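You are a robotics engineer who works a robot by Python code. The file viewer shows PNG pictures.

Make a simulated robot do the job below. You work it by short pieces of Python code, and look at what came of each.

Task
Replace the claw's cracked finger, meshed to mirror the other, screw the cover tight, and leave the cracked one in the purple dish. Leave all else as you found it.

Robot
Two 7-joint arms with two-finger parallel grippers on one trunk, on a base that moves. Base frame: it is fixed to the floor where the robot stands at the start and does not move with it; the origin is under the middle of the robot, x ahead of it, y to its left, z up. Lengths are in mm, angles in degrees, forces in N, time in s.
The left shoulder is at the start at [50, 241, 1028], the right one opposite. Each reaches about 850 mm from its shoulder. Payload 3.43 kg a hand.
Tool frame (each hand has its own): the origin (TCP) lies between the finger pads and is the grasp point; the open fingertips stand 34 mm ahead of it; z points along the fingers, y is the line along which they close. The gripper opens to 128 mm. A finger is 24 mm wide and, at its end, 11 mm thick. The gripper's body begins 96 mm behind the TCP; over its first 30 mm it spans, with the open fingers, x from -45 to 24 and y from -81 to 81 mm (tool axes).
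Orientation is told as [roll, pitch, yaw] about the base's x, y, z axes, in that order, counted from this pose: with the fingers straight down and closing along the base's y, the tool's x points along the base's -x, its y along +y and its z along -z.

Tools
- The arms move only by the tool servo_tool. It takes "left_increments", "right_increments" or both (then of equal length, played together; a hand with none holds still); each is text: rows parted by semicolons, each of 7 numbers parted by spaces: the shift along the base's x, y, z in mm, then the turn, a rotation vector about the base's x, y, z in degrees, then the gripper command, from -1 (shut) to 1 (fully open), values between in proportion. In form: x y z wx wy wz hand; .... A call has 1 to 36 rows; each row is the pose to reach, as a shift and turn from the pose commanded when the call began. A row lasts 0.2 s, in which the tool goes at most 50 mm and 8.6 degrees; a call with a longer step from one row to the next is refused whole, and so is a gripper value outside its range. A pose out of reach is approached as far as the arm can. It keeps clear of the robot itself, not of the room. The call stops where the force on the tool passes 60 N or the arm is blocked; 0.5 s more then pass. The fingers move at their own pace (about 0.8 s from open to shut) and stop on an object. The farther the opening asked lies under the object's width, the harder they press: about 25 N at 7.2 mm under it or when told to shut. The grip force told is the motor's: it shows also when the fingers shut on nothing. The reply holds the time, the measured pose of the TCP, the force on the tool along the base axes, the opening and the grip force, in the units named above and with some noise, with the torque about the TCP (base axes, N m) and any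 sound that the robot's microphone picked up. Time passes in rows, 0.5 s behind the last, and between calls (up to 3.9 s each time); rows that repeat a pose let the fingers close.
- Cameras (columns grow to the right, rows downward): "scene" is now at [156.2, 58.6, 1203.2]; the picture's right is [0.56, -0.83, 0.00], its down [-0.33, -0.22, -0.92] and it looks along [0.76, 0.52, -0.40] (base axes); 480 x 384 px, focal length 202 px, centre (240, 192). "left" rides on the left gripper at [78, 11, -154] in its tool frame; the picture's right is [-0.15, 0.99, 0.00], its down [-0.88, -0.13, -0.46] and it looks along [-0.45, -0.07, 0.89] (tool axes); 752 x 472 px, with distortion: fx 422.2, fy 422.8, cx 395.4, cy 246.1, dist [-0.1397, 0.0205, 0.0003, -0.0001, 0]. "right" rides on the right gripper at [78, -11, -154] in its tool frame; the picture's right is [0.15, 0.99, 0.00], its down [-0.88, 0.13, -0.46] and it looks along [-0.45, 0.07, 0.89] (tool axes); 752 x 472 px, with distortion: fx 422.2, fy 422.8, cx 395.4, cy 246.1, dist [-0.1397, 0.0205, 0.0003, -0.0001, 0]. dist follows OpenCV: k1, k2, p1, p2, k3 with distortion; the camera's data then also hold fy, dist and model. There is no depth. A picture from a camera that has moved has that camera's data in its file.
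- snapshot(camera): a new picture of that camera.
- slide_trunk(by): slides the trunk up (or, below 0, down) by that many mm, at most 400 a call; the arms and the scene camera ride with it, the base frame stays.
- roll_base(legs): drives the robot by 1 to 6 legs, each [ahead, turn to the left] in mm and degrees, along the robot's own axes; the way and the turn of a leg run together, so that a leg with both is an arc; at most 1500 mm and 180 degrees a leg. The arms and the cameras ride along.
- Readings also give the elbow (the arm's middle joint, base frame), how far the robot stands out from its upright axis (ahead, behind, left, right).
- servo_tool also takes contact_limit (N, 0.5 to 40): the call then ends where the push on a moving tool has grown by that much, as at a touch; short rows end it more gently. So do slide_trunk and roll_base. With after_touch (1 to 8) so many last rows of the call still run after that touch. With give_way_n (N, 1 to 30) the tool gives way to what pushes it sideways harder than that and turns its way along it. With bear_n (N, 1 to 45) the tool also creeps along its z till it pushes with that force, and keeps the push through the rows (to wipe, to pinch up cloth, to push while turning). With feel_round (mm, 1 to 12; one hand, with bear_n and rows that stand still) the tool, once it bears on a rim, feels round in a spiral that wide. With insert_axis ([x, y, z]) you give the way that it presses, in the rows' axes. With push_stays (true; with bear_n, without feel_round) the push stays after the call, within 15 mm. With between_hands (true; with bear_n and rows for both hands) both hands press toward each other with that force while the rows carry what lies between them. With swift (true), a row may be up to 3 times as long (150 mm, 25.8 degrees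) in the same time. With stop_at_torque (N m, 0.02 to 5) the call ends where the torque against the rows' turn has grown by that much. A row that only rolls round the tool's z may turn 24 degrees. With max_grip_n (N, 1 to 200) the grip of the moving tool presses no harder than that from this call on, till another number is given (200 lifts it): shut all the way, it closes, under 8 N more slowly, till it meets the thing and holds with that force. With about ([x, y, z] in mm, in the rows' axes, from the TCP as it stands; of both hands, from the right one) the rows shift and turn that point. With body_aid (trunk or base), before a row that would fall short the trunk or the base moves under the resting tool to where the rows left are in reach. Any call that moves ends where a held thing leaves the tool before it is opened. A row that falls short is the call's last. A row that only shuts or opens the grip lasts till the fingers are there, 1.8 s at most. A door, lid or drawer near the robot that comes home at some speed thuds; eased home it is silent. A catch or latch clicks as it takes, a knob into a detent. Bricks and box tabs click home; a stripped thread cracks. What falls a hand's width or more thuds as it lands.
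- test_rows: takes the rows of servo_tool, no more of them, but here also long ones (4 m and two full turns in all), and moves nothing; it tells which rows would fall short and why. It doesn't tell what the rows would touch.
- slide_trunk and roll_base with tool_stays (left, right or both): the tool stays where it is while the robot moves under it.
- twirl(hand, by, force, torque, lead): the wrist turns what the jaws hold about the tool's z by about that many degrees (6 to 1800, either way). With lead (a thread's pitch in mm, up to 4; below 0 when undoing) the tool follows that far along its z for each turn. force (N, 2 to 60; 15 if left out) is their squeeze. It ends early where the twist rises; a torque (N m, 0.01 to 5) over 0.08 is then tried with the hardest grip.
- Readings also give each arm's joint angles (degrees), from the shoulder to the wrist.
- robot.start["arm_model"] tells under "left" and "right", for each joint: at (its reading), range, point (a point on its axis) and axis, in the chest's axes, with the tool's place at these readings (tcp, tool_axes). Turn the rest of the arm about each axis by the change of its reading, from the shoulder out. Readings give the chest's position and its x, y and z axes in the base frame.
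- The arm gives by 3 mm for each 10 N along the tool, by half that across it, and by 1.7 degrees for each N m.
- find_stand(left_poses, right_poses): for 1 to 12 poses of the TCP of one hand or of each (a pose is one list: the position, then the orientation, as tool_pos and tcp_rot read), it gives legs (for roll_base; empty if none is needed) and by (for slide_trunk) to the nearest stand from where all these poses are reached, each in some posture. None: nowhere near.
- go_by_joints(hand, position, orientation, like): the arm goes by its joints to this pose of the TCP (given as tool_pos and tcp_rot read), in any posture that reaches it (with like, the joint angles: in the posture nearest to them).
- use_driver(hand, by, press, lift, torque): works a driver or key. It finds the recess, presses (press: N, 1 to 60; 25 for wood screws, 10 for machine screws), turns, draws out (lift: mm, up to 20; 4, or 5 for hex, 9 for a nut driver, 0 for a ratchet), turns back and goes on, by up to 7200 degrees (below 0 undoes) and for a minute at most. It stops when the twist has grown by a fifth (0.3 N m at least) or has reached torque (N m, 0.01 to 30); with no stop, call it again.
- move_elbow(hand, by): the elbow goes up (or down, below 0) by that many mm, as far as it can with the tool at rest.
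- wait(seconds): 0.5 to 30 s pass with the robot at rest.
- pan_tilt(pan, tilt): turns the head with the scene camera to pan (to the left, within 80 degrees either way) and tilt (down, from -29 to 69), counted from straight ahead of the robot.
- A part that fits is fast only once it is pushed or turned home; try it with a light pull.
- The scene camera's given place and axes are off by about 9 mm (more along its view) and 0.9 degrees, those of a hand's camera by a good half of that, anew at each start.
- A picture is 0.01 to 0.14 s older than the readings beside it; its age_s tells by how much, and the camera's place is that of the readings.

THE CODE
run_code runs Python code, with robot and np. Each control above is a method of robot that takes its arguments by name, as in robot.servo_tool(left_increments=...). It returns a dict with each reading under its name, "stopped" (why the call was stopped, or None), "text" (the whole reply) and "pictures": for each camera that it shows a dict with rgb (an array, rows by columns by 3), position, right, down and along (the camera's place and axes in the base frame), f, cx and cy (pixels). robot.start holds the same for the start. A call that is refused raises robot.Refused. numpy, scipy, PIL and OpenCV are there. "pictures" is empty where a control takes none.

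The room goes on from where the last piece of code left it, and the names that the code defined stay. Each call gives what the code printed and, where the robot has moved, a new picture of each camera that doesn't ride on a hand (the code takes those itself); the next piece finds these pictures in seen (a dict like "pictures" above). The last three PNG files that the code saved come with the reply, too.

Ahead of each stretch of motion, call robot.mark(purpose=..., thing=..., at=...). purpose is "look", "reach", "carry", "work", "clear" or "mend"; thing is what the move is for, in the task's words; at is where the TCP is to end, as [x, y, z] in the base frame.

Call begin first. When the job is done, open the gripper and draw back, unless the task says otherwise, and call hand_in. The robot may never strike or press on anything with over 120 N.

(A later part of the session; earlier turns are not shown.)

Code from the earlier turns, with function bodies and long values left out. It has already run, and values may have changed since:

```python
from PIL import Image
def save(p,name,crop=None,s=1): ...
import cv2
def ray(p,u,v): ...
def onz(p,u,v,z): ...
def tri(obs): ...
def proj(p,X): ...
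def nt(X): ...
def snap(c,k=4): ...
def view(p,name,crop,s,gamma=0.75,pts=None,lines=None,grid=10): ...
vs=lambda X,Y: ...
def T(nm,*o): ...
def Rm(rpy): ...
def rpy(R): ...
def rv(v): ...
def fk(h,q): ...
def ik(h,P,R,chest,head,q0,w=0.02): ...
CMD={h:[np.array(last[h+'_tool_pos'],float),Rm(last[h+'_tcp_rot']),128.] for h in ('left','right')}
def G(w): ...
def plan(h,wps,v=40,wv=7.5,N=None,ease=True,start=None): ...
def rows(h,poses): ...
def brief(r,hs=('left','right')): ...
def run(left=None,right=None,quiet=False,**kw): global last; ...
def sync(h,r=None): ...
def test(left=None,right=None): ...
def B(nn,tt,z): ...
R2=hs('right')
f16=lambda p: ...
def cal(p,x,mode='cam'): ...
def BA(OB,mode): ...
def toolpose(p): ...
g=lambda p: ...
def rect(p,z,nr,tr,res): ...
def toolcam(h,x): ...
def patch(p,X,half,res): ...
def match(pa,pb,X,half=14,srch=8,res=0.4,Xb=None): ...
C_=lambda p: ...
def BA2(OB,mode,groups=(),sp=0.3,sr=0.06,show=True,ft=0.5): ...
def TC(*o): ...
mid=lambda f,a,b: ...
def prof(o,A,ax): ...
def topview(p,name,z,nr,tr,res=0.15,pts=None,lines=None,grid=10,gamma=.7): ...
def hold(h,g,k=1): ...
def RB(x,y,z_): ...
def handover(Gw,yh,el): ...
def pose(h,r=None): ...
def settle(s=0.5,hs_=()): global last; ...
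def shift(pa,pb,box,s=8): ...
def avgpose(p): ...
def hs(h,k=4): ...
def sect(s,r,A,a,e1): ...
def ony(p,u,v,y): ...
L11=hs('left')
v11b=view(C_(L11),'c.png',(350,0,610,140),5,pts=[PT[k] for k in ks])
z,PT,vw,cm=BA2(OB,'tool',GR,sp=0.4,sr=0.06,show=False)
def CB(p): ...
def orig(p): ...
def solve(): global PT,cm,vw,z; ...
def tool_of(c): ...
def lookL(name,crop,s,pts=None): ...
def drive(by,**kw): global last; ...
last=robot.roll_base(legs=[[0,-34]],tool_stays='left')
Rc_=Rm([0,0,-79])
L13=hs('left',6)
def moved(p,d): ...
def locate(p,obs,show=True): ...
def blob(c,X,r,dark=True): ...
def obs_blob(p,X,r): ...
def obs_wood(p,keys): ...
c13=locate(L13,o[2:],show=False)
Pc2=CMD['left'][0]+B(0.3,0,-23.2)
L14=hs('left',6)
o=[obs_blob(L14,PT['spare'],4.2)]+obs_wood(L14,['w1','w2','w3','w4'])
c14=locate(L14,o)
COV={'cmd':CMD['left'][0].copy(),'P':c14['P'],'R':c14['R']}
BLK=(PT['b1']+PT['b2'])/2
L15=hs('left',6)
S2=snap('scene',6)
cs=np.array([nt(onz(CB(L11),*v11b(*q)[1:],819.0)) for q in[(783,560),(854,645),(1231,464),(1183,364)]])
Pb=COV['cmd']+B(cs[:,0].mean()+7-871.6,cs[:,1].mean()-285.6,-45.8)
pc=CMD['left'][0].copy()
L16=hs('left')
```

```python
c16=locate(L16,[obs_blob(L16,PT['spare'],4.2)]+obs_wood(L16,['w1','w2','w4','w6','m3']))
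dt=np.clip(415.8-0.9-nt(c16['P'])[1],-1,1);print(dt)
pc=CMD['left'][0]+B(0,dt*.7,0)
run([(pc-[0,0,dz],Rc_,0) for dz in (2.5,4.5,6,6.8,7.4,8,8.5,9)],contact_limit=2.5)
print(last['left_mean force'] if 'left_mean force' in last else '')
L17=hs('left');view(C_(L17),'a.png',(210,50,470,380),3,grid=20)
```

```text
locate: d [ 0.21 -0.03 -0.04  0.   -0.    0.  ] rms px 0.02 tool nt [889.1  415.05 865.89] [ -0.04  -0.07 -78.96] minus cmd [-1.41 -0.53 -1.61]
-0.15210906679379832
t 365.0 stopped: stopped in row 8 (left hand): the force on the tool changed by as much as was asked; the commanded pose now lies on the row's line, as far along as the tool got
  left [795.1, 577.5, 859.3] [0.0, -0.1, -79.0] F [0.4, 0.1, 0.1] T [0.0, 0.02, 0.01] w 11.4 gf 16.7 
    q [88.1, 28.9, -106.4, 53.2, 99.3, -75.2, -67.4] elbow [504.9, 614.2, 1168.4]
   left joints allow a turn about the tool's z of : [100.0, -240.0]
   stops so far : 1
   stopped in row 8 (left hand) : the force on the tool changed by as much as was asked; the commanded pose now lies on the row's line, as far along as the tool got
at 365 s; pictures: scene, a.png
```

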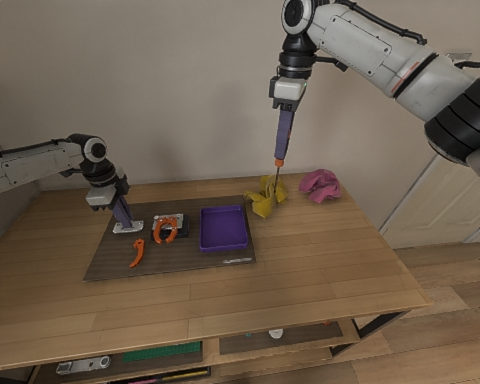

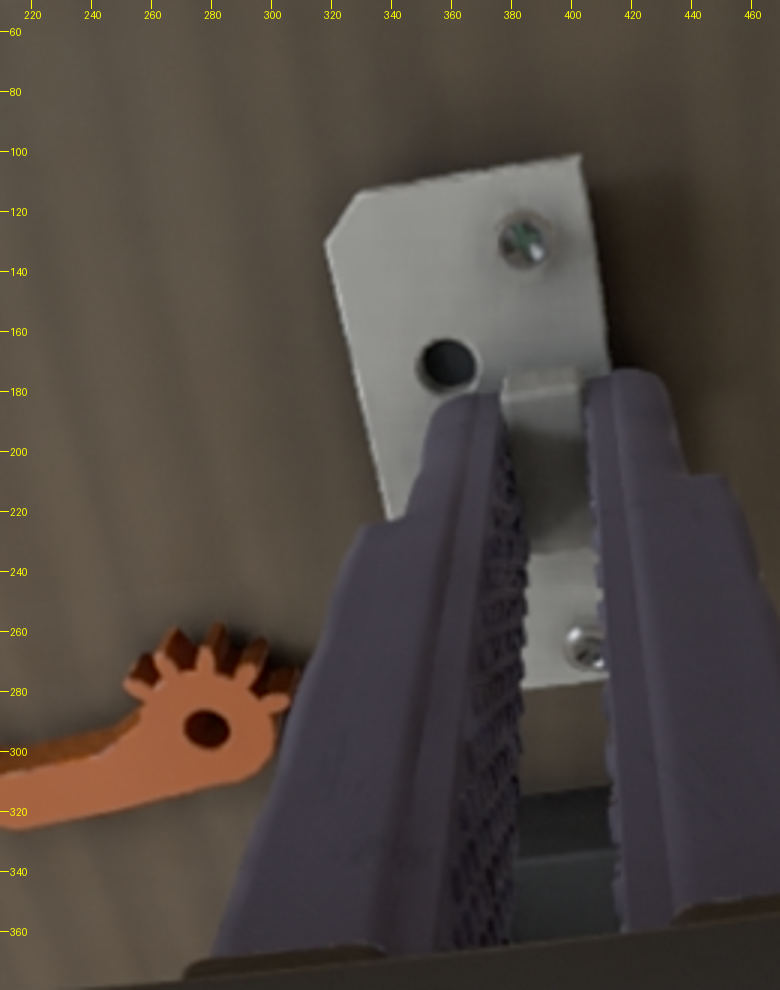

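```python
c17=locate(L17,[obs_blob(L17,PT['spare'],4.2)]+obs_wood(L17,['w1','w2','w4','w6','m3']))
COV['rest']=c17['P'].copy()
CMD['left'][1]=Rc_
pc=CMD['left'][0].copy()
robot.mark(purpose="clear",thing="cover",at=(pc+[0,0,30]).round(0).tolist())
run([(pc,Rc_,16),(pc,Rc_,22),(pc,Rc_,26),(pc+[0,0,4],Rc_,26),(pc+[0,0,14],Rc_,26),(pc+[0,0,30],Rc_,26)])
L18=hs('left');view(C_(L18),'a.png',(150,50,470,380),3,grid=20)
Rf=Rm([0,0,-163.2]);Pf=B(824.6,260.5,888.3)
pl=plan('left',[(B(878,385,935),Rm([0,0,-95]),26),(Pf+B(4,12,48),Rm([0,0,-158]),26),(Pf+[0,0,28],Rf,26)],v=30);test(pl)
```

```text
locate: d [-0.25  0.29 -0.11  0.    0.   -0.01] rms px 0.03 tool nt [889.49 415.   858.82] [ -0.07  -0.06 -78.98] minus cmd [-1.19 -0.18 -0.48]
t 367.3 stopped: None
  left [794.3, 577.4, 888.8] [0.0, -0.1, -79.0] F [0.2, -0.1, -1.1] T [-0.02, 0.01, 0.01] w 26.0 gf 0.0 
    q [90.8, 29.9, -105.2, 55.1, 99.2, -78.3, -66.6] elbow [502.4, 621.8, 1181.5]
   left joints allow a turn about the tool's z of : [100.0, -240.0]
   stops so far : 1
every row is in reach
at 367 s; pictures: scene, a.png
```

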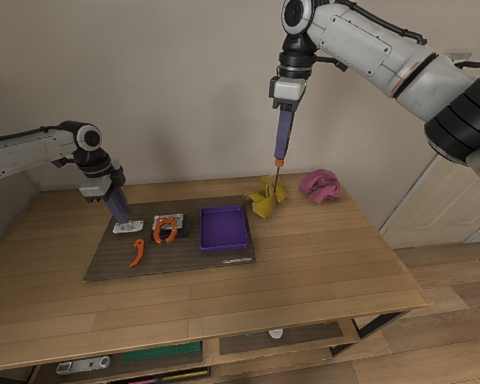

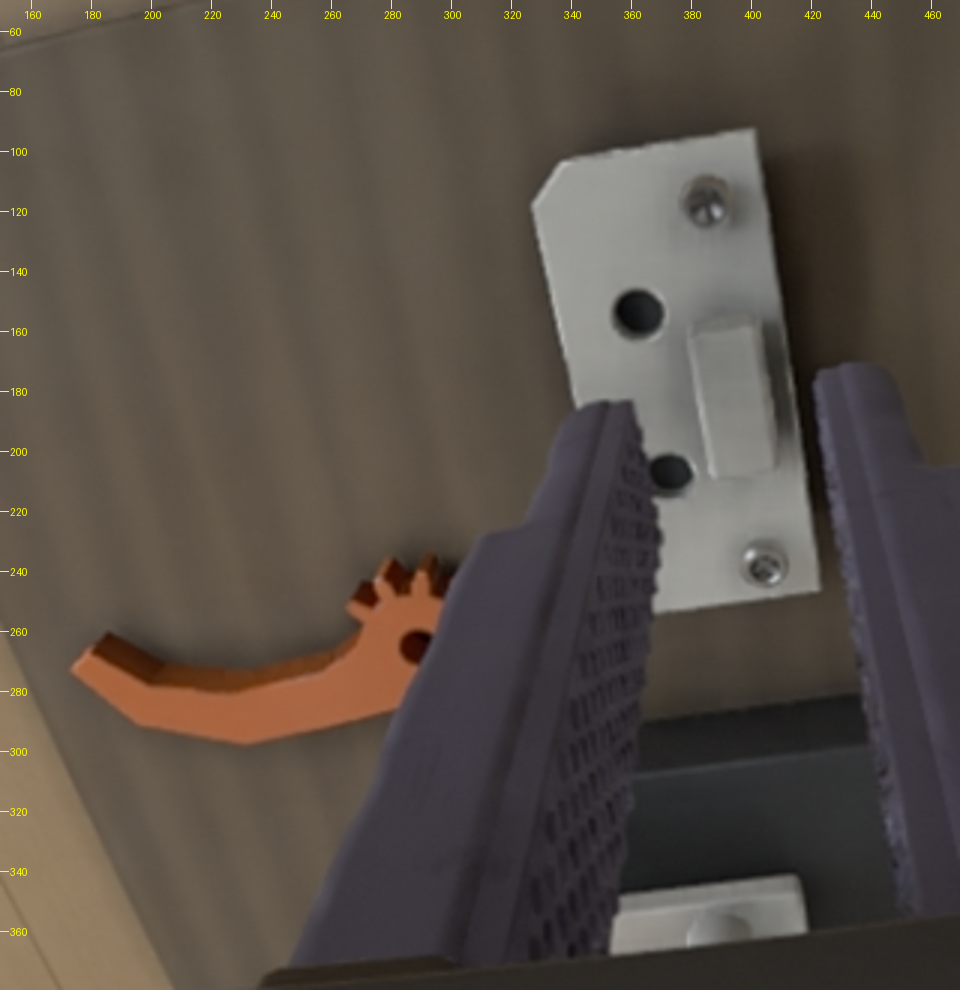

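```python
robot.mark(purpose="reach",thing="cracked finger",at=Pf.round(0).tolist())
run(pl)
L19=hs('left',8);save(L19,'l.png',s=1.6)
o=[obs_blob(L19,PT['spare'],4.2)]+obs_wood(L19,['w1','w2','w3','m1','m2','m3']);print([np.round(x[1:],2) for x in o])
c19=locate(L19,o)
topview(c19,'a.png',862.8,(775,895),(235,335),0.11,pts=[nt(PT[k]) for k in('pinL','pinR','scrL','scrR')])
```

```text
t 370.5 stopped: None
  left [759.8, 411.9, 915.7] [0.1, 0.0, -163.2] F [-0.2, 0.4, -0.3] T [0.0, 0.0, -0.02] w 26.0 gf 0.1 
    q [93.5, 23.5, -101.5, 77.1, 95.4, -80.9, -122.1] elbow [524.6, 593.8, 1200.6]
   left joints allow a turn about the tool's z of : [50.0, -310.0]
   stops so far : 1
[array([218.06, 182.58,   4.15]), array([601.88, 274.38,   0.99]), array([668.72, 270.49,   0.97])]
locate: d [-0.02  0.51  0.57  0.    0.01 -0.03] rms px 0.06 tool nt [823.79 260.08 915.64] [   0.03    0.05 -163.31] minus cmd [-0.81 -0.42 -0.66]
at 370 s; pictures: scene, l.png, a.png
```

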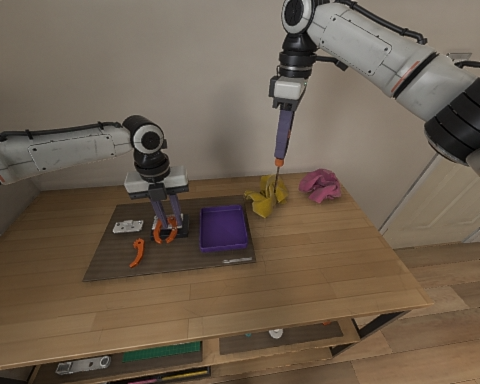

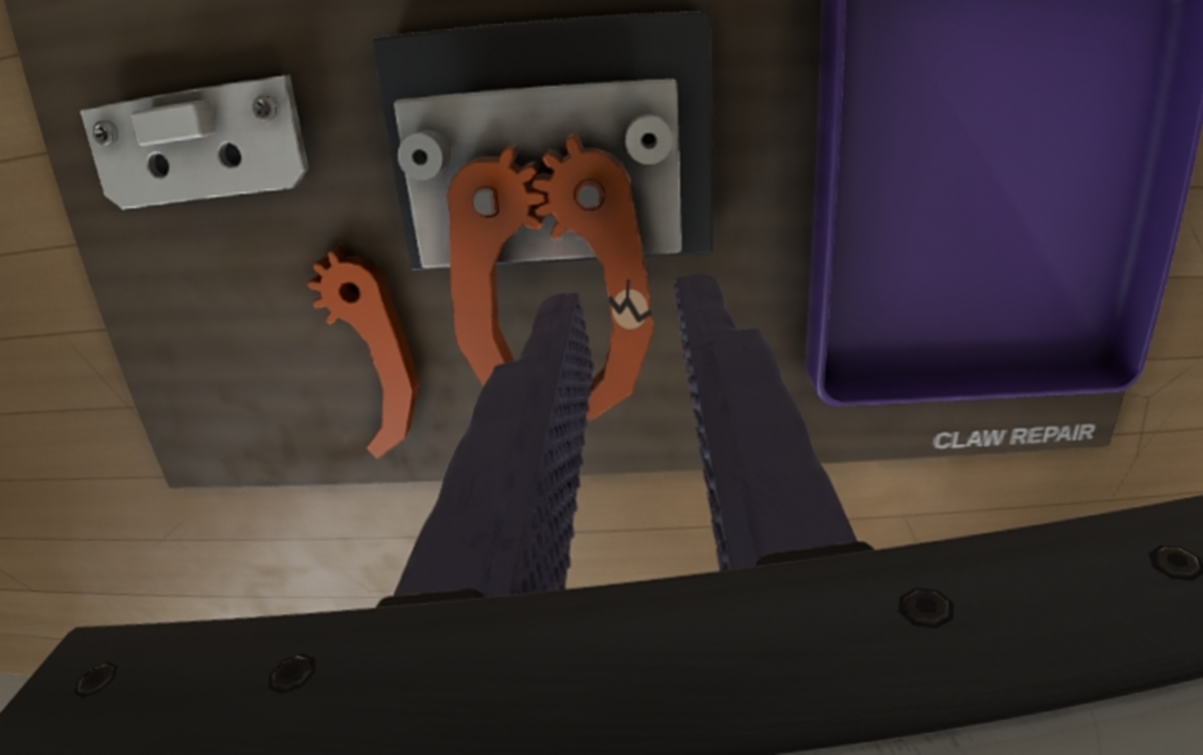

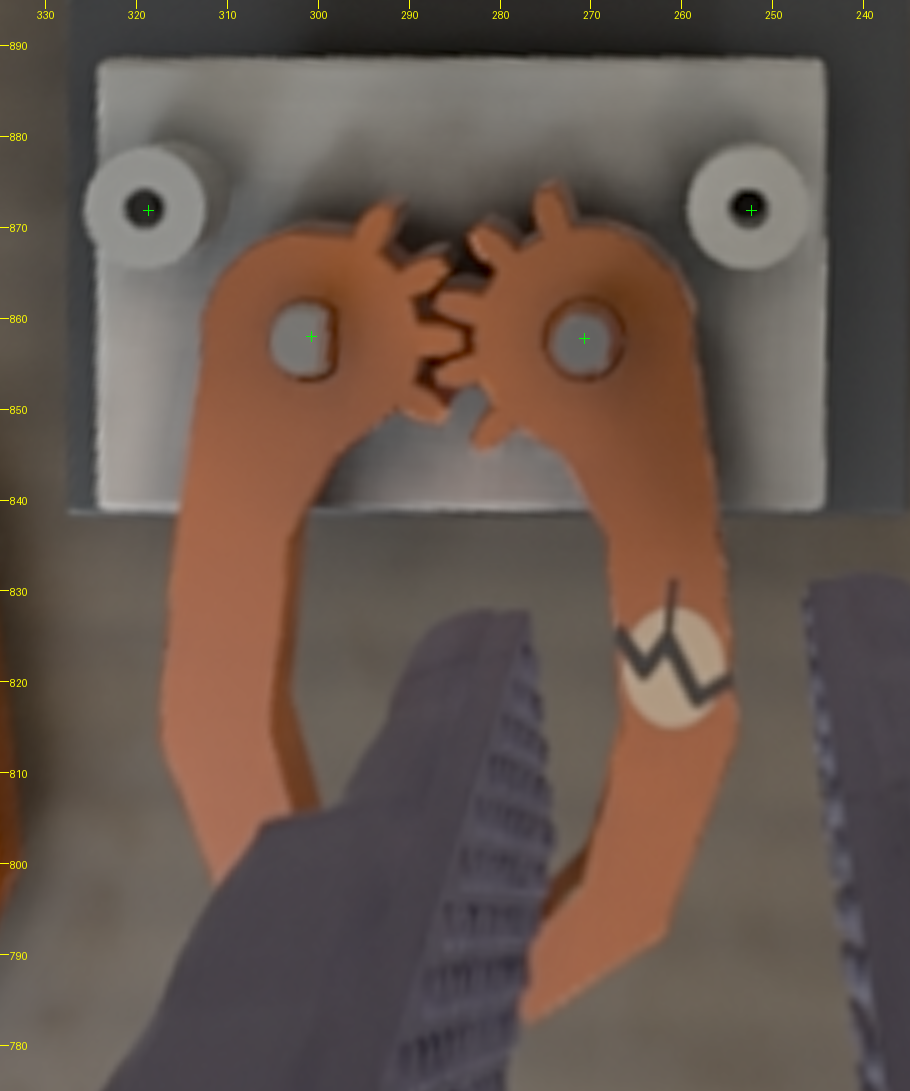

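```python
for k,k2 in(('postL','scrL'),('postR','scrR')):
    Y,r_=blob(c19,np.r_[PT[k2][:2],864.8],2.2);PT[k]=Y;print(k,nt(Y),r_)
Y,r_=blob(c19,np.r_[PT['pinR'][:2],862.8],4.5);print('hole rim',nt(Y),r_)
Y,r_=blob(c19,np.r_[PT['pinR'][:2],868],3.5,dark=False);print('pin top',nt(Y),r_)
run(plan('left',[(CMD['left'][0]+B(1.2,0.9,-27.3),None,22)],v=9),quiet=True)
L20=hs('left',6)
def claw_obs(p,extra=('m1','m2','w1')): return [obs_blob(p,PT['postL'],2.2),obs_blob(p,PT['postR'],2.2)]+obs_wood(p,extra)
c20=locate(L20,claw_obs(L20)+[obs_blob(L20,PT['spare'],4.2)])
run(hold('left',0),max_grip_n=15)
L21=hs('left',8);c21=locate(L21,claw_obs(L21)+[obs_blob(L21,PT['spare'],4.2)])
topview(c21,'a.png',862.8,(815,895),(235,335),0.11,pts=[nt(PT[k]) for k in('pinL','pinR','scrL','scrR')])
view(c21,'b.png',(230,50,470,290),4,grid=20)
```

```text
postL [872.29 318.53 864.8 ] 2.1734988109499254
postR [872.24 252.72 864.8 ] 2.1796149830317573
hole rim [857.76 270.75 862.8 ] 4.82915266244633
pin top [858.71 270.37 868.  ] 3.8572994074213347
locate: d [ 0.26  0.72  0.36  0.08  0.01 -0.02] rms px 0.09 tool nt [825.48 260.93 889.16] [   0.01    0.08 -163.21] minus cmd [-0.32 -0.47  0.16]
t 372.9 stopped: None
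  left [760.1, 412.7, 889.1] [0.1, 0.0, -163.2] F [0.5, 1.0, -0.1] T [0.0, -0.02, 0.02] w 12.3 gf 13.5 
    q [91.9, 22.7, -103.9, 75.8, 94.9, -77.6, -122.6] elbow [526.7, 590.8, 1188.6]
   left_mean force : [-0.14, 0.19, -0.03]
   right_mean force : [0.18, -0.1, -0.73]
   left joints allow a turn about the tool's z of : [50.0, -300.0]
   stops so far : 1
locate: d [ 0.29  0.72  0.22  0.09  0.01 -0.02] rms px 0.09 tool nt [825.59 260.98 888.88] [  -0.01    0.07 -163.21] minus cmd [-0.21 -0.42 -0.12]
at 373 s; pictures: scene, a.png, b.png
```

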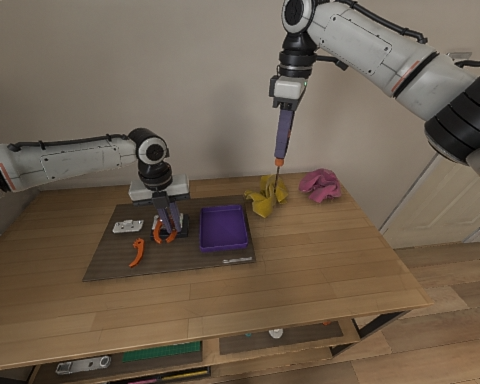

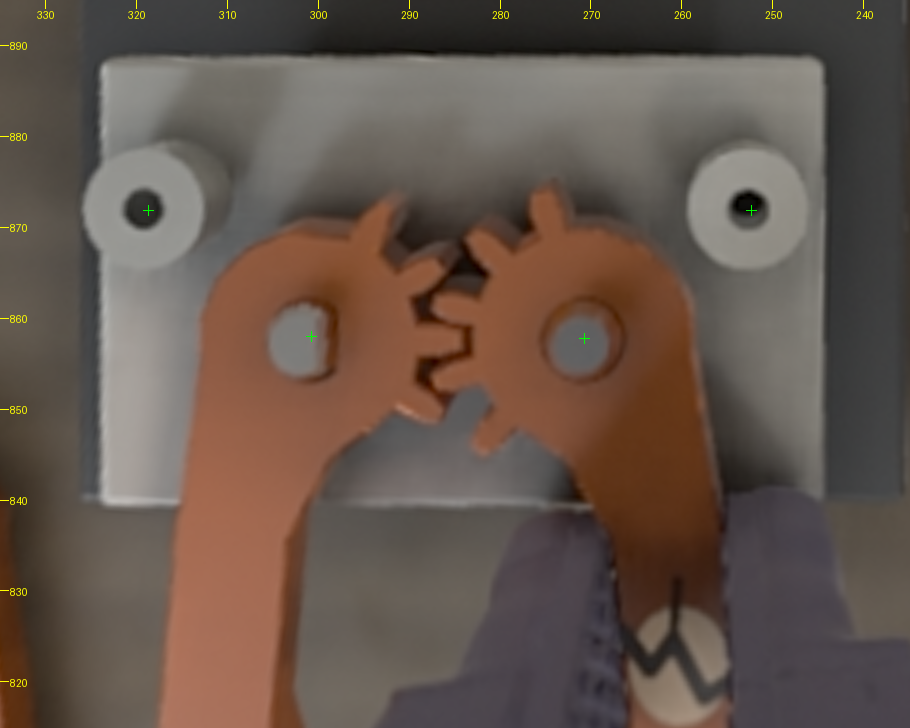

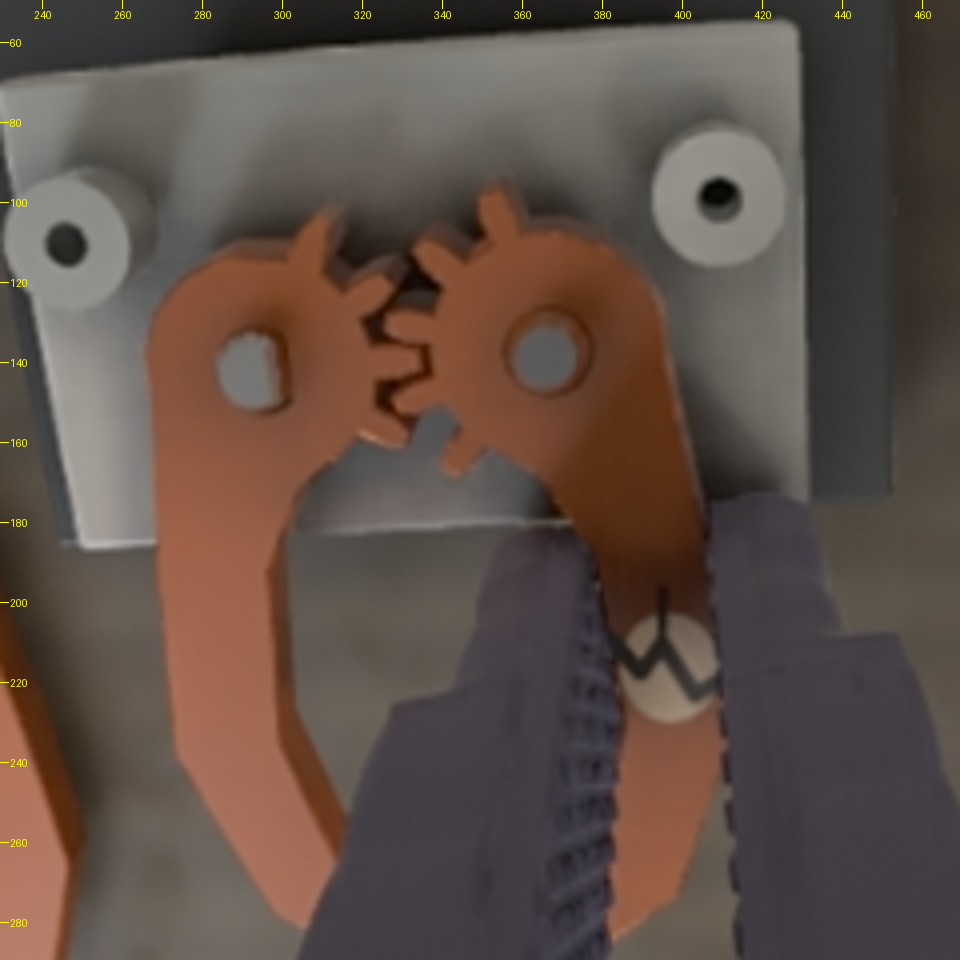

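```python
FIN={'cmd':CMD['left'][0].copy(),'P':c21['P'],'R':c21['R']}
Pdish=B(835,128,846)
robot.mark(purpose="carry",thing="cracked finger, to the purple dish",at=Pdish.round(0).tolist())
pc=CMD['left'][0].copy()
run([(pc+[0,0,dz],Rf,0) for dz in (1.5,3.5,6,9,12,16,20,25,30)],contact_limit=4)
L22=hs('left',6);c22=locate(L22,claw_obs(L22)+[obs_blob(L22,PT['spare'],4.2)])
view(c22,'b.png',(230,50,470,290),4,grid=20)
f_=f16(L19)
for q in[(822,397),(1135,380)]:print(nt(onz(c19,*f_(*q)[1:],833)))
f_=f16(R2)
for q in[(588,372),(773,360),(770,535),(603,541)]:print(nt(onz(C_(R2),*f_(*q)[1:],833)))
```

```text
t 375.1 stopped: None
  left [760.2, 415.5, 919.8] [0.1, 0.0, -163.2] F [0.6, -0.7, 0.1] T [0.03, -0.02, 0.0] w 12.2 gf 13.2 
    q [94.4, 23.6, -102.0, 76.9, 96.3, -80.9, -122.4] elbow [522.6, 594.1, 1201.9]
   left joints allow a turn about the tool's z of : [50.0, -310.0]
   stops so far : 1
locate: d [ 0.28 -0.95 -0.47  0.05  0.   -0.03] rms px 0.10 tool nt [824.74 262.05 919.26] [  -0.03    0.04 -163.22] minus cmd [-1.06  0.65  0.26]
[771.69 189.56 833.  ]
[772.12  55.73 833.  ]
[767.79  55.87 833.  ]
[767.43 187.62 833.  ]
[924.34 189.14 833.  ]
[920.62  52.18 833.  ]
at 375 s; pictures: scene, b.png
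```

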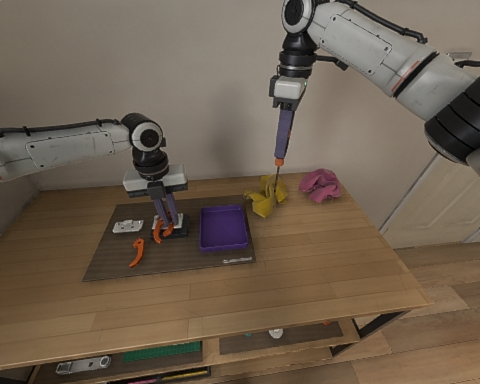

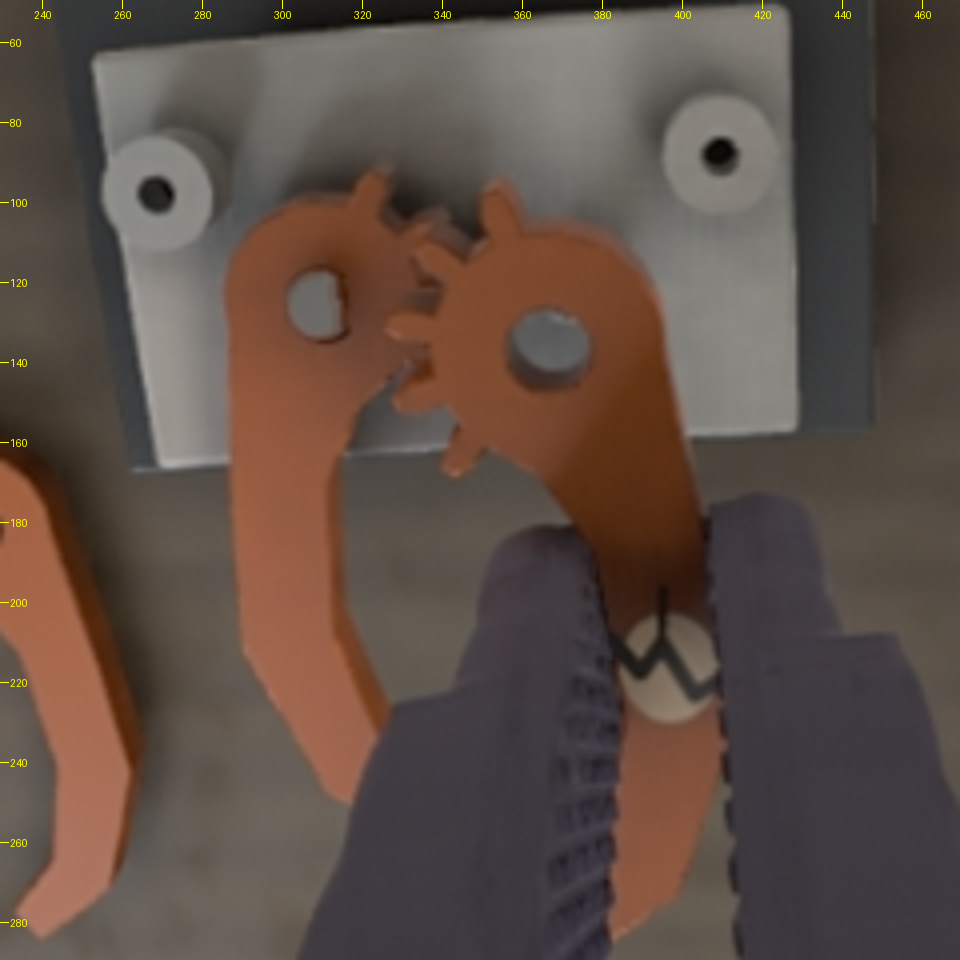

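```python
Pdish=B(838,124,846)
pl=plan('left',[(B(832,175,915),None,0),(Pdish+B(0,3,40),None,0),(Pdish+[0,0,7],None,0)],v=28)
run(pl,quiet=True)
pc=CMD['left'][0].copy()
run([(pc-[0,0,dz],Rf,0) for dz in (2.5,4.5,6,7,8,9,10)],contact_limit=2.5);CMD['left'][1]=Rf
L23=hs('left',6);save(L23,'l.png',s=1.6)
```

```text
t 378.7 stopped: stopped in row 4 (left hand): the force on the tool changed by as much as was asked; the commanded pose now lies on the row's line, as far along as the tool got
  left [797.9, 280.9, 848.7] [0.1, -0.1, -163.2] F [0.7, -0.3, 0.6] T [0.01, 0.03, -0.01] w 12.2 gf 14.8 
    q [85.1, -2.7, -103.8, 50.4, 94.9, -76.4, -121.8] elbow [563.8, 459.0, 1152.6]
   left joints allow a turn about the tool's z of : [50.0, -290.0]
   stops so far : 1
   stopped in row 4 (left hand) : the force on the tool changed by as much as was asked; the commanded pose now lies on the row's line, as far along as the tool got
at 379 s; pictures: scene, l.png
```

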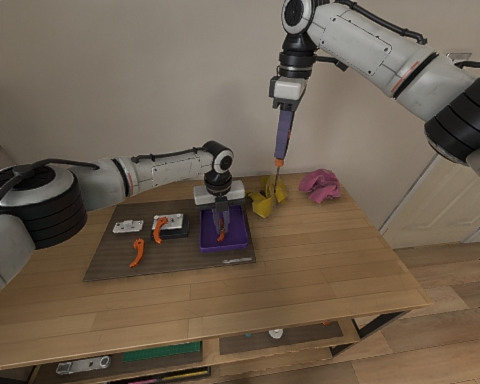

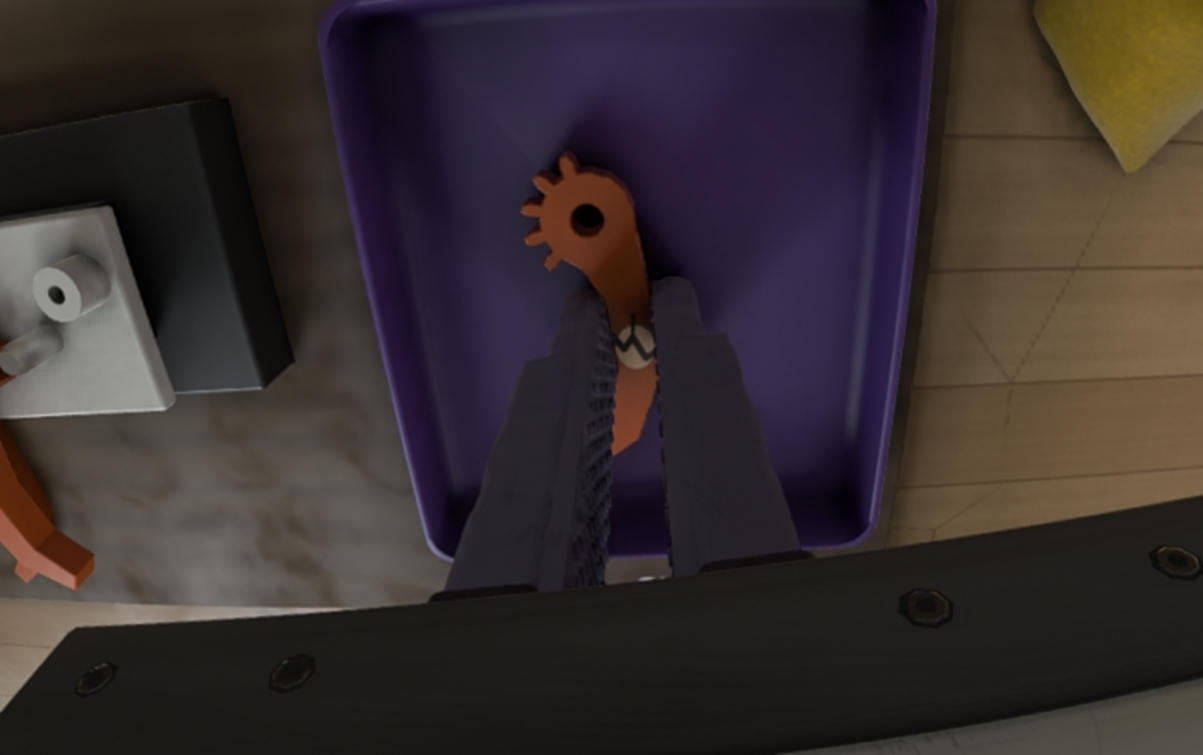

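```python
pc=CMD['left'][0].copy()
robot.mark(purpose="clear",thing="cracked finger",at=(pc+[0,0,25]).round(0).tolist())
run([(pc,Rf,17),(pc,Rf,23),(pc,Rf,26),(pc+[0,0,8],Rf,26),(pc+[0,0,25],Rf,26)],quiet=True)
Rs_=Rm([0,0,-162.8]);Ps=B(786.95,360.65,843.0)
robot.mark(purpose="reach",thing="spare finger",at=Ps.round(0).tolist())
run(plan('left',[(B(832,150,912),None,26),(B(812,245,928),Rs_,26),(B(792,340,920),None,26),(Ps+[0,0,26],None,26)],v=32))
L24=hs('left',8);save(L24,'l.png',s=1.6)
c24=locate(L24,claw_obs(L24,('m1','m2','m3'))+[obs_blob(L24,PT['spare'],4.2)])
topview(c24,'a.png',816.9,(735,845),(335,400),0.11,pts=[nt(PT['spare']),nt(Ps)])
v24=view(c24,'b.png',(440,20,640,160),6,pts=[PT['pinR'],PT['pinL']])
```

```text
t 383.9 stopped: None
  left [701.8, 503.6, 867.7] [-0.1, -0.1, -162.7] F [0.0, -0.9, 0.4] T [0.0, 0.0, 0.01] w 26.2 gf 0.1 
    q [91.4, 40.7, -106.3, 90.3, 91.2, -74.7, -125.1] elbow [463.3, 664.9, 1181.4]
   left joints allow a turn about the tool's z of : [40.0, -290.0]
   stops so far : 1
locate: d [ 0.2   0.28 -0.07  0.03 -0.09 -0.14] rms px 0.53 tool nt [784.99 359.63 867.46] [  -0.02   -0.06 -162.81] minus cmd [-1.96 -1.02 -1.54]
at 384 s; pictures: scene, l.png, a.png, b.png
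```

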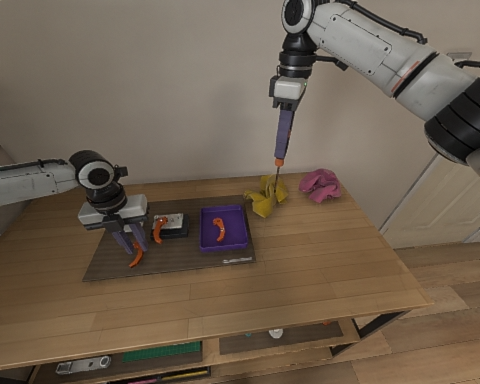

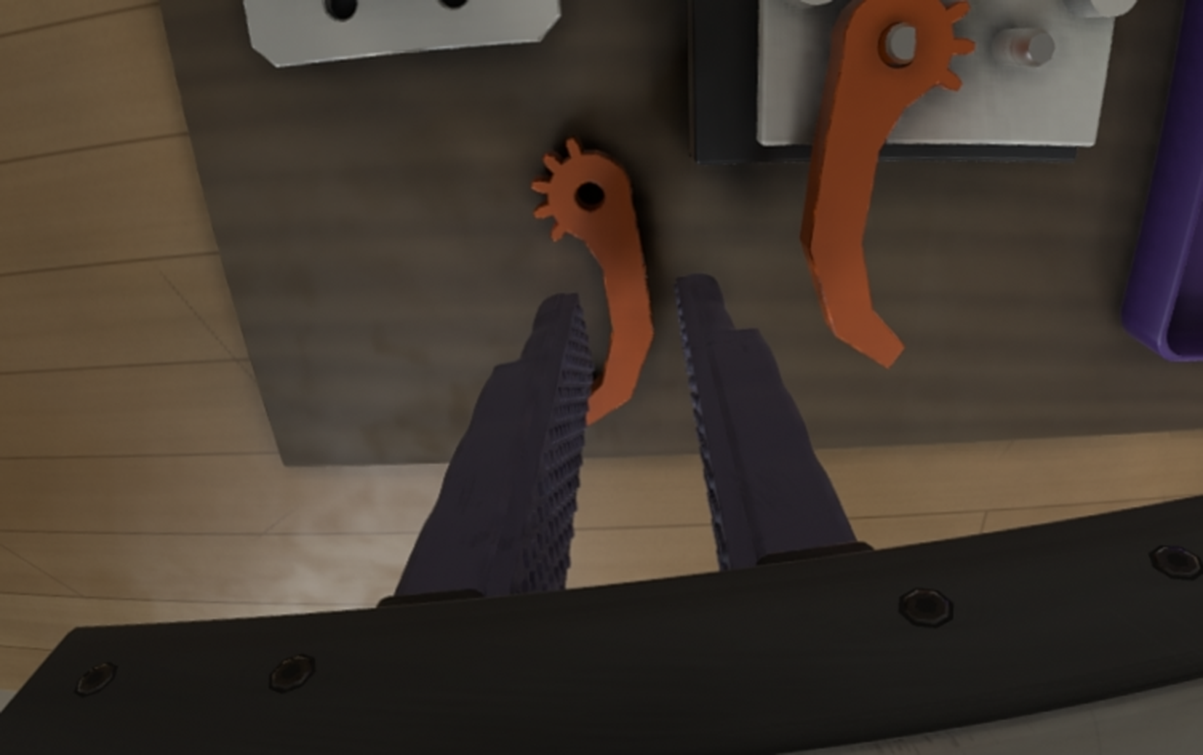

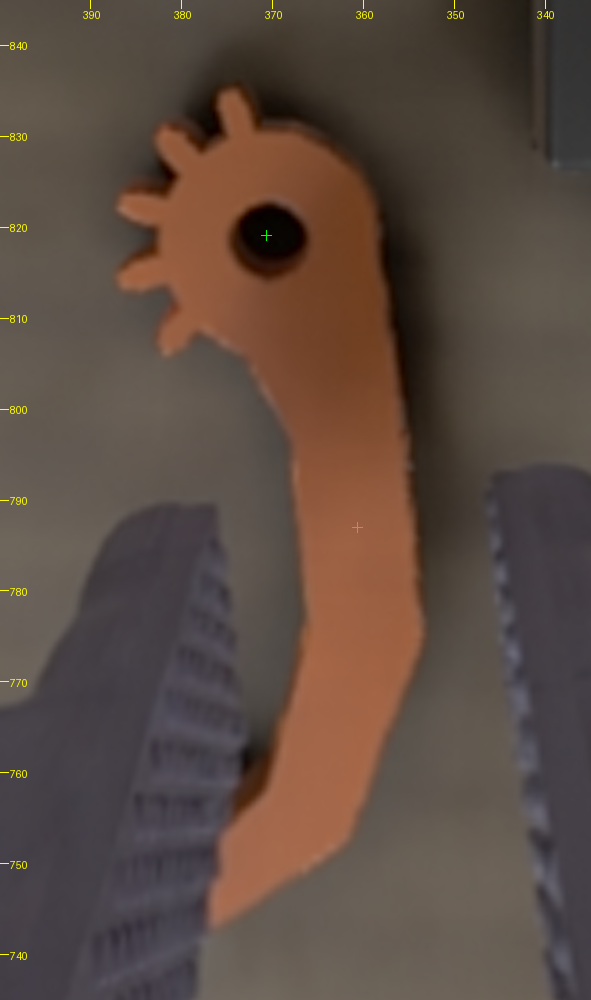

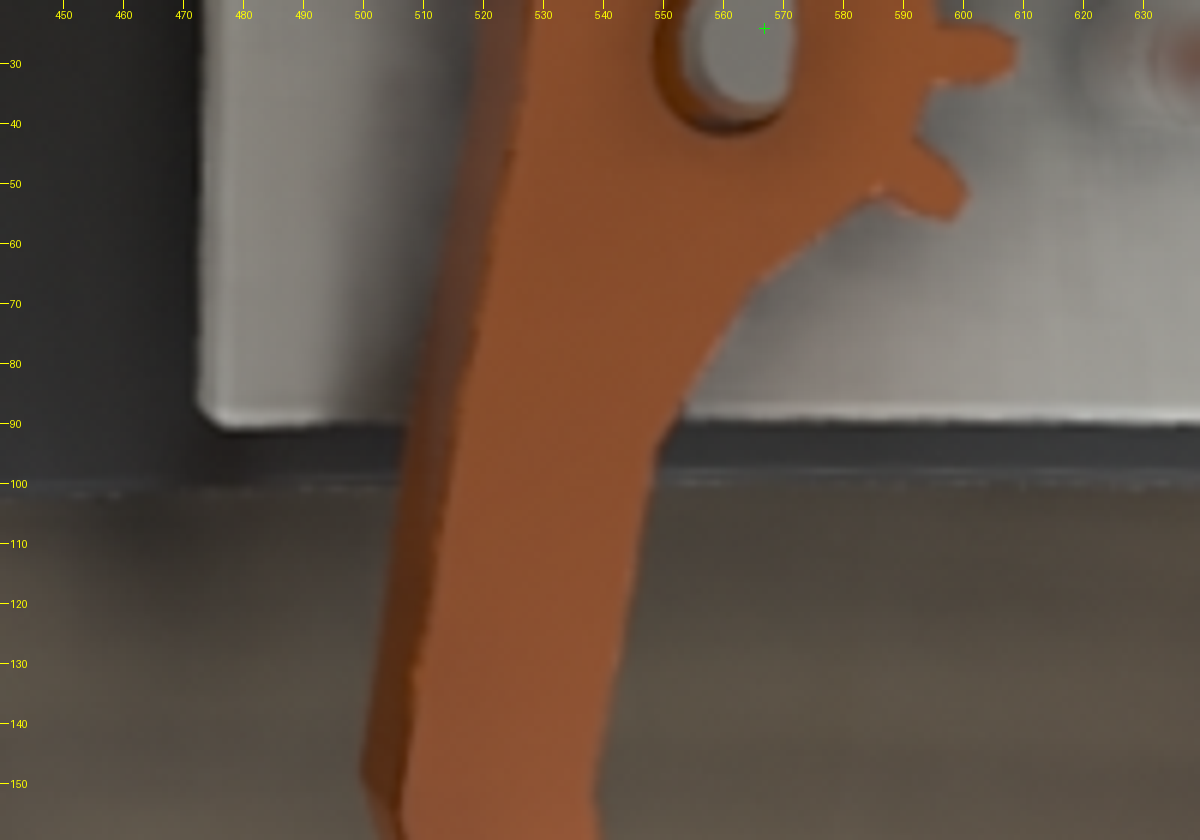

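```python
c24=locate(L24,[obs_blob(L24,PT['spare'],4.2)])
d=Ps+[0,0,0.2]-c24['P']
run(plan('left',[(CMD['left'][0]+d,None,22)],v=8),quiet=True)
run(hold('left',0),max_grip_n=200)
L25=hs('left',8)
view(L25,'a.png',(310,80,450,290),5,grid=20);view(L22,'b.png',(310,80,450,290),5,grid=20)
print(shift(L23,L25,(322,90,400,172)),shift(L23,L25,(385,240,412,290)))
```

```text
locate: d [ 0.73  0.48 -0.11  0.   -0.01  0.  ] rms px 0.05 tool nt [785.55 359.74 867.42] [  -0.02   -0.14 -162.67] minus cmd [-1.4  -0.91 -1.58]
t 386.2 stopped: None
  left [705.4, 505.9, 843.7] [-0.1, -0.1, -162.6] F [-0.2, 0.2, -0.3] T [-0.01, -0.02, 0.01] w 12.2 gf 24.8 
    q [88.6, 40.0, -106.7, 88.2, 89.7, -72.5, -126.0] elbow [465.9, 662.3, 1170.8]
   left_mean force : [0.03, 0.24, -0.12]
   right_mean force : [0.0, -0.23, -0.32]
   left joints allow a turn about the tool's z of : [40.0, -290.0]
   stops so far : 1
[4.   2.59 0.9 ] [-0.84  2.74  0.92]
at 386 s; pictures: scene, a.png, b.png
```

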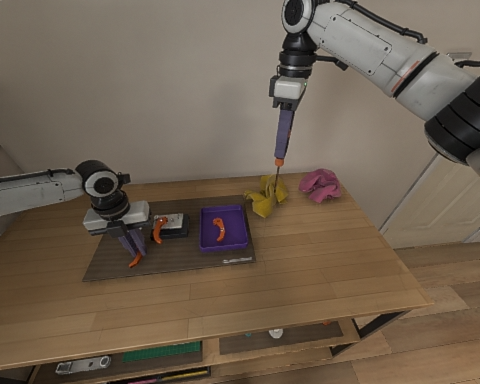

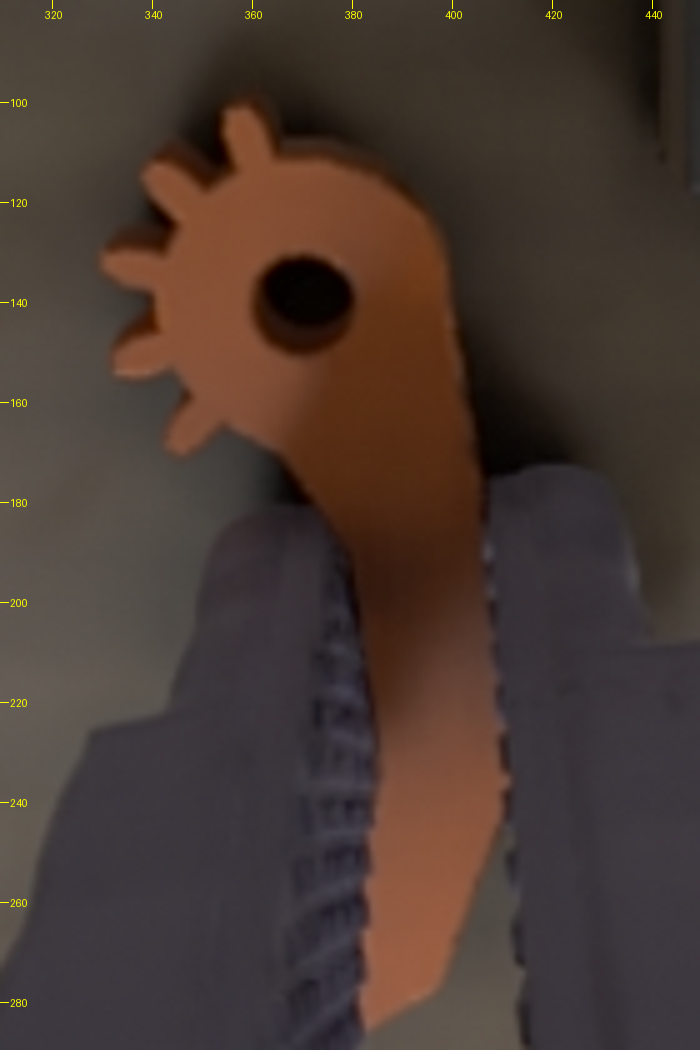

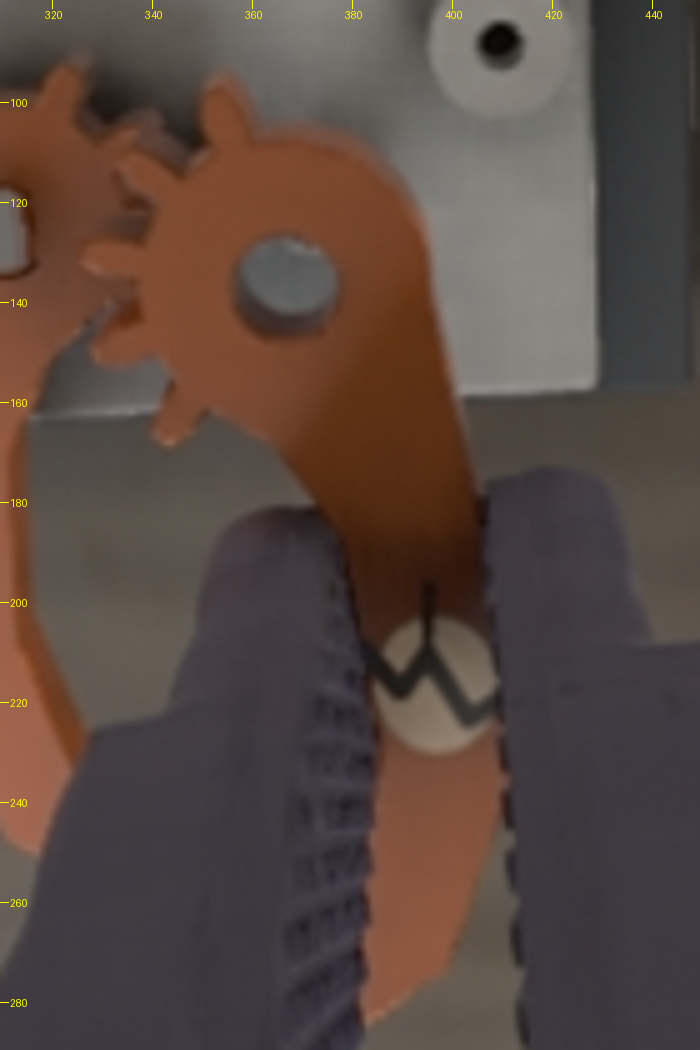

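```python
from scipy.optimize import minimize
from scipy.ndimage import map_coordinates,gaussian_filter
NR,TR_,RS=(780,882),(245,295),0.15
def orange(c,z_=862.8):
    im,_,_=rect(c,z_,NR,TR_,RS);im=np.clip(im,1,None)
    return np.log(im[...,0]+8)*0.5+np.log((im[...,0]+8)/(im[...,2]+8))*0.5
def gradn(a):
    gy,gx=np.gradient(gaussian_filter(a,2));m=np.hypot(gx,gy);return gx/(m+0.01),gy/(m+0.01)
HOLE=np.array([857.76,270.75])
def register(pa,pb,cam):
    """planar move (dn,dt,deg about the hole) of the part in pb against the part in pa, both seen as through cam"""
    A=orange(dict(cam,rgb=pa['rgb']));Bm=orange(dict(cam,rgb=pb['rgb']))
    ga,gb=gradn(A),gradn(Bm);rr,cc=np.mgrid[:A.shape[0],:A.shape[1]];N_=NR[1]-rr*RS;T_=TR_[1]-cc*RS
    im,_,_=rect(dict(cam,rgb=pa['rgb']),862.8,NR,TR_,RS);part=cv2.dilate((im[...,0]>1.6*im[...,2]).astype(np.uint8),np.ones((9,9)))>0
    m=part&((N_>843)|((N_<810)&(T_<268)))&(np.hypot(*ga)>.5)
    N_,T_,ax_,ay_=N_[m]-HOLE[0],T_[m]-HOLE[1],ga[0][m],ga[1][m]
    def cost(x):
        c_,s_=np.cos(np.radians(x[2])),np.sin(np.radians(x[2]))
        co=[(NR[1]-(HOLE[0]+x[0]+c_*N_-s_*T_))/RS,(TR_[1]-(HOLE[1]+x[1]+s_*N_+c_*T_))/RS]
        return -np.mean(ax_*map_coordinates(gb[0],co,order=1)+ay_*map_coordinates(gb[1],co,order=1))
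    s=min((minimize(cost,x0,method='Nelder-Mead',options=dict(initial_simplex=np.array(x0)+np.vstack([np.zeros(3),np.eye(3)*.5]))) for x0 in([0,0,0],[-1,-1.6,-2])),key=lambda s:s.fun)
    return s.x,-s.fun
x21,s21=register(L23,L21,c21);x25,s25=register(L23,L25,c21);print(x21,s21,x25,s25)
for p in (L23,L25):
    Y,r_=blob(dict(c21,rgb=p['rgb']),B(857.5,270,862.8),4.2);print(nt(Y),r_)
def target_for(x):
    # tool pose that puts the held spare where the cracked finger was
    Rz=rv([0,0,x21[2]-x[2]]);H0=B(HOLE[0]+x21[0],HOLE[1]+x21[1],862.8);H1=B(HOLE[0]+x[0],HOLE[1]+x[1],862.8)
    return H0+Rz@(FIN['P']-H1),Rz@FIN['R']
Pt_,Rt_=target_for(x25);print(nt(Pt_),rpy(Rt_))
Rn=Rm([0,0,rpy(Rt_)[2]-0.1]);OFF=B(1.0,0.6,1.2)
robot.mark(purpose="carry",thing="spare finger, onto the claw's pin",at=Pt_.round(0).tolist())
pc=CMD['left'][0].copy()
run(plan('left',[(pc+[0,0,35],None,0),(pc+B(2,-8,74),None,0),(pc+B(16,-45,90),Rn,0),(Pt_+OFF+B(-2,6,38),None,0),(Pt_+OFF+[0,0,20],None,0)],v=22))
L26=hs('left',8);c26=locate(L26,claw_obs(L26));x26,s26=register(L23,L26,c21);print(x26,s26)
Pt_,Rt_=target_for(x26);print('need',nt(Pt_-c26['P']),rpy(Rt_)-rpy(c26['R']))
view(c26,'b.png',(230,50,470,290),4,grid=20)
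```

```text
[-0.18 -0.03 -0.17] 0.542434811592102 [-1.38 -1.34 -1.87] 0.6308692693710327
[857.64 270.99 862.8 ] 4.320222697331021
[856.26 269.61 862.8 ] 4.222866456046022
[827.05 261.39 888.88] [  -0.01    0.07 -161.51]
t 388.9 stopped: None
  left [763.1, 418.2, 910.1] [0.1, 0.1, -161.6] F [-0.7, -0.4, 0.3] T [0.0, 0.0, 0.01] w 12.2 gf 25.2 
    q [93.4, 23.3, -102.7, 75.8, 95.7, -79.6, -121.6] elbow [525.3, 593.8, 1196.0]
   left joints allow a turn about the tool's z of : [50.0, -300.0]
   stops so far : 1
locate: d [-0.05 -0.39 -0.46  0.04  0.01 -0.09] rms px 0.09 tool nt [828.61 263.39 909.16] [   0.11    0.13 -161.67] minus cmd [ 0.56  1.4  -0.92]
[-1.28 -1.44 -2.03] 0.5555055141448975
need [ -1.64  -2.   -20.28] [-0.12 -0.06  0.32]
at 389 s; pictures: scene, b.png
```

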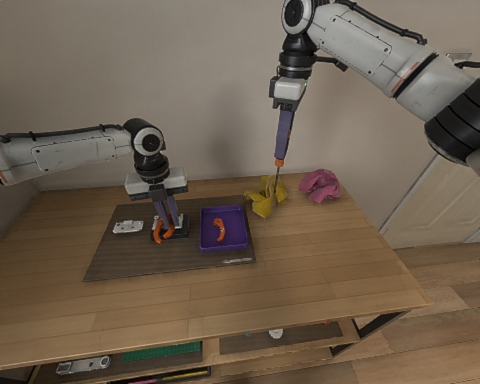

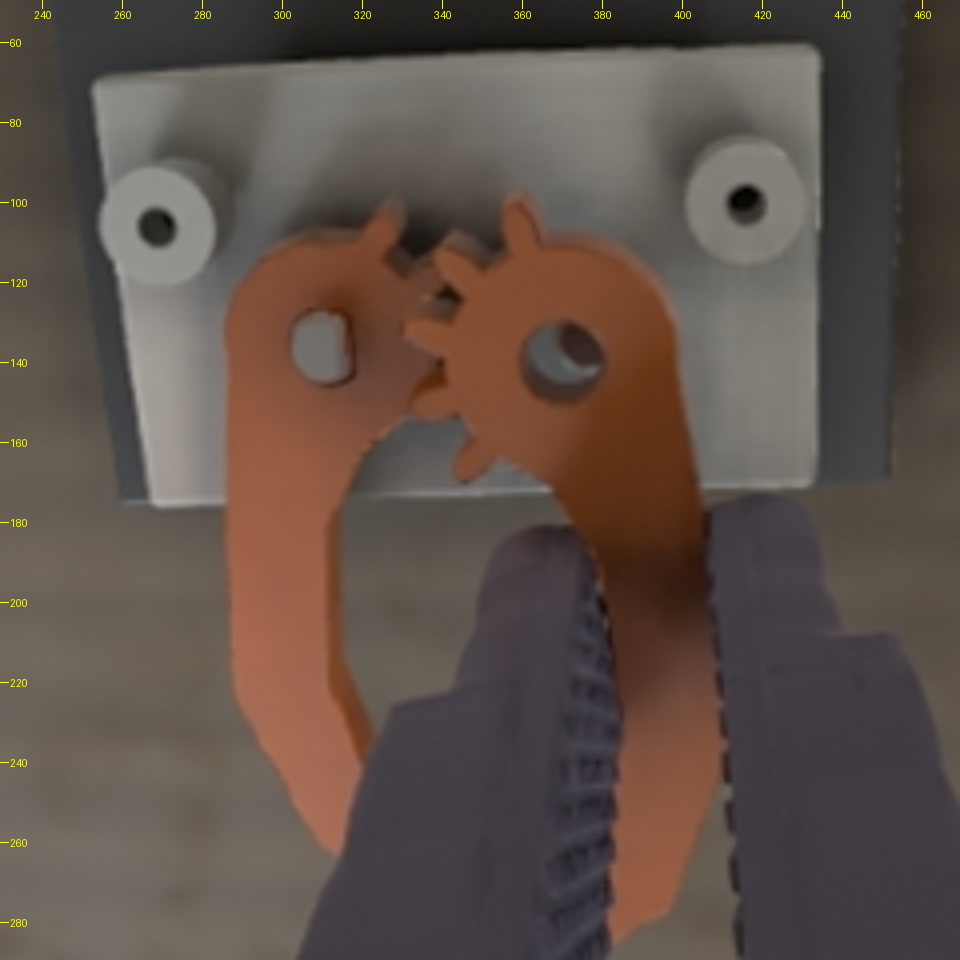

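```python
c23=locate(L23,[obs_blob(L23,PT['postR'],2.2)])
ims=[topview(c,None,867.5,(846,882),(244,280),0.09,pts=[(858.27,270.63),(872.24,252.72)],grid=5) for c in(c19,c20,c21,c23,c24,c13)]
W,H=ims[0].size;M=Image.new('RGB',(3*W,2*H))
for i,im in enumerate(ims):M.paste(im,(i%3*W,i//3*H))
M.save('a.png')
```

```text
locate: d [ 0.48  0.37  0.14  0.    0.   -0.01] rms px 0.03 tool nt [837.19 123.97 848.55] [  -0.     -0.06 -163.18] minus cmd [ 0.35  0.47 -0.15]
at 389 s; pictures: a.png
```

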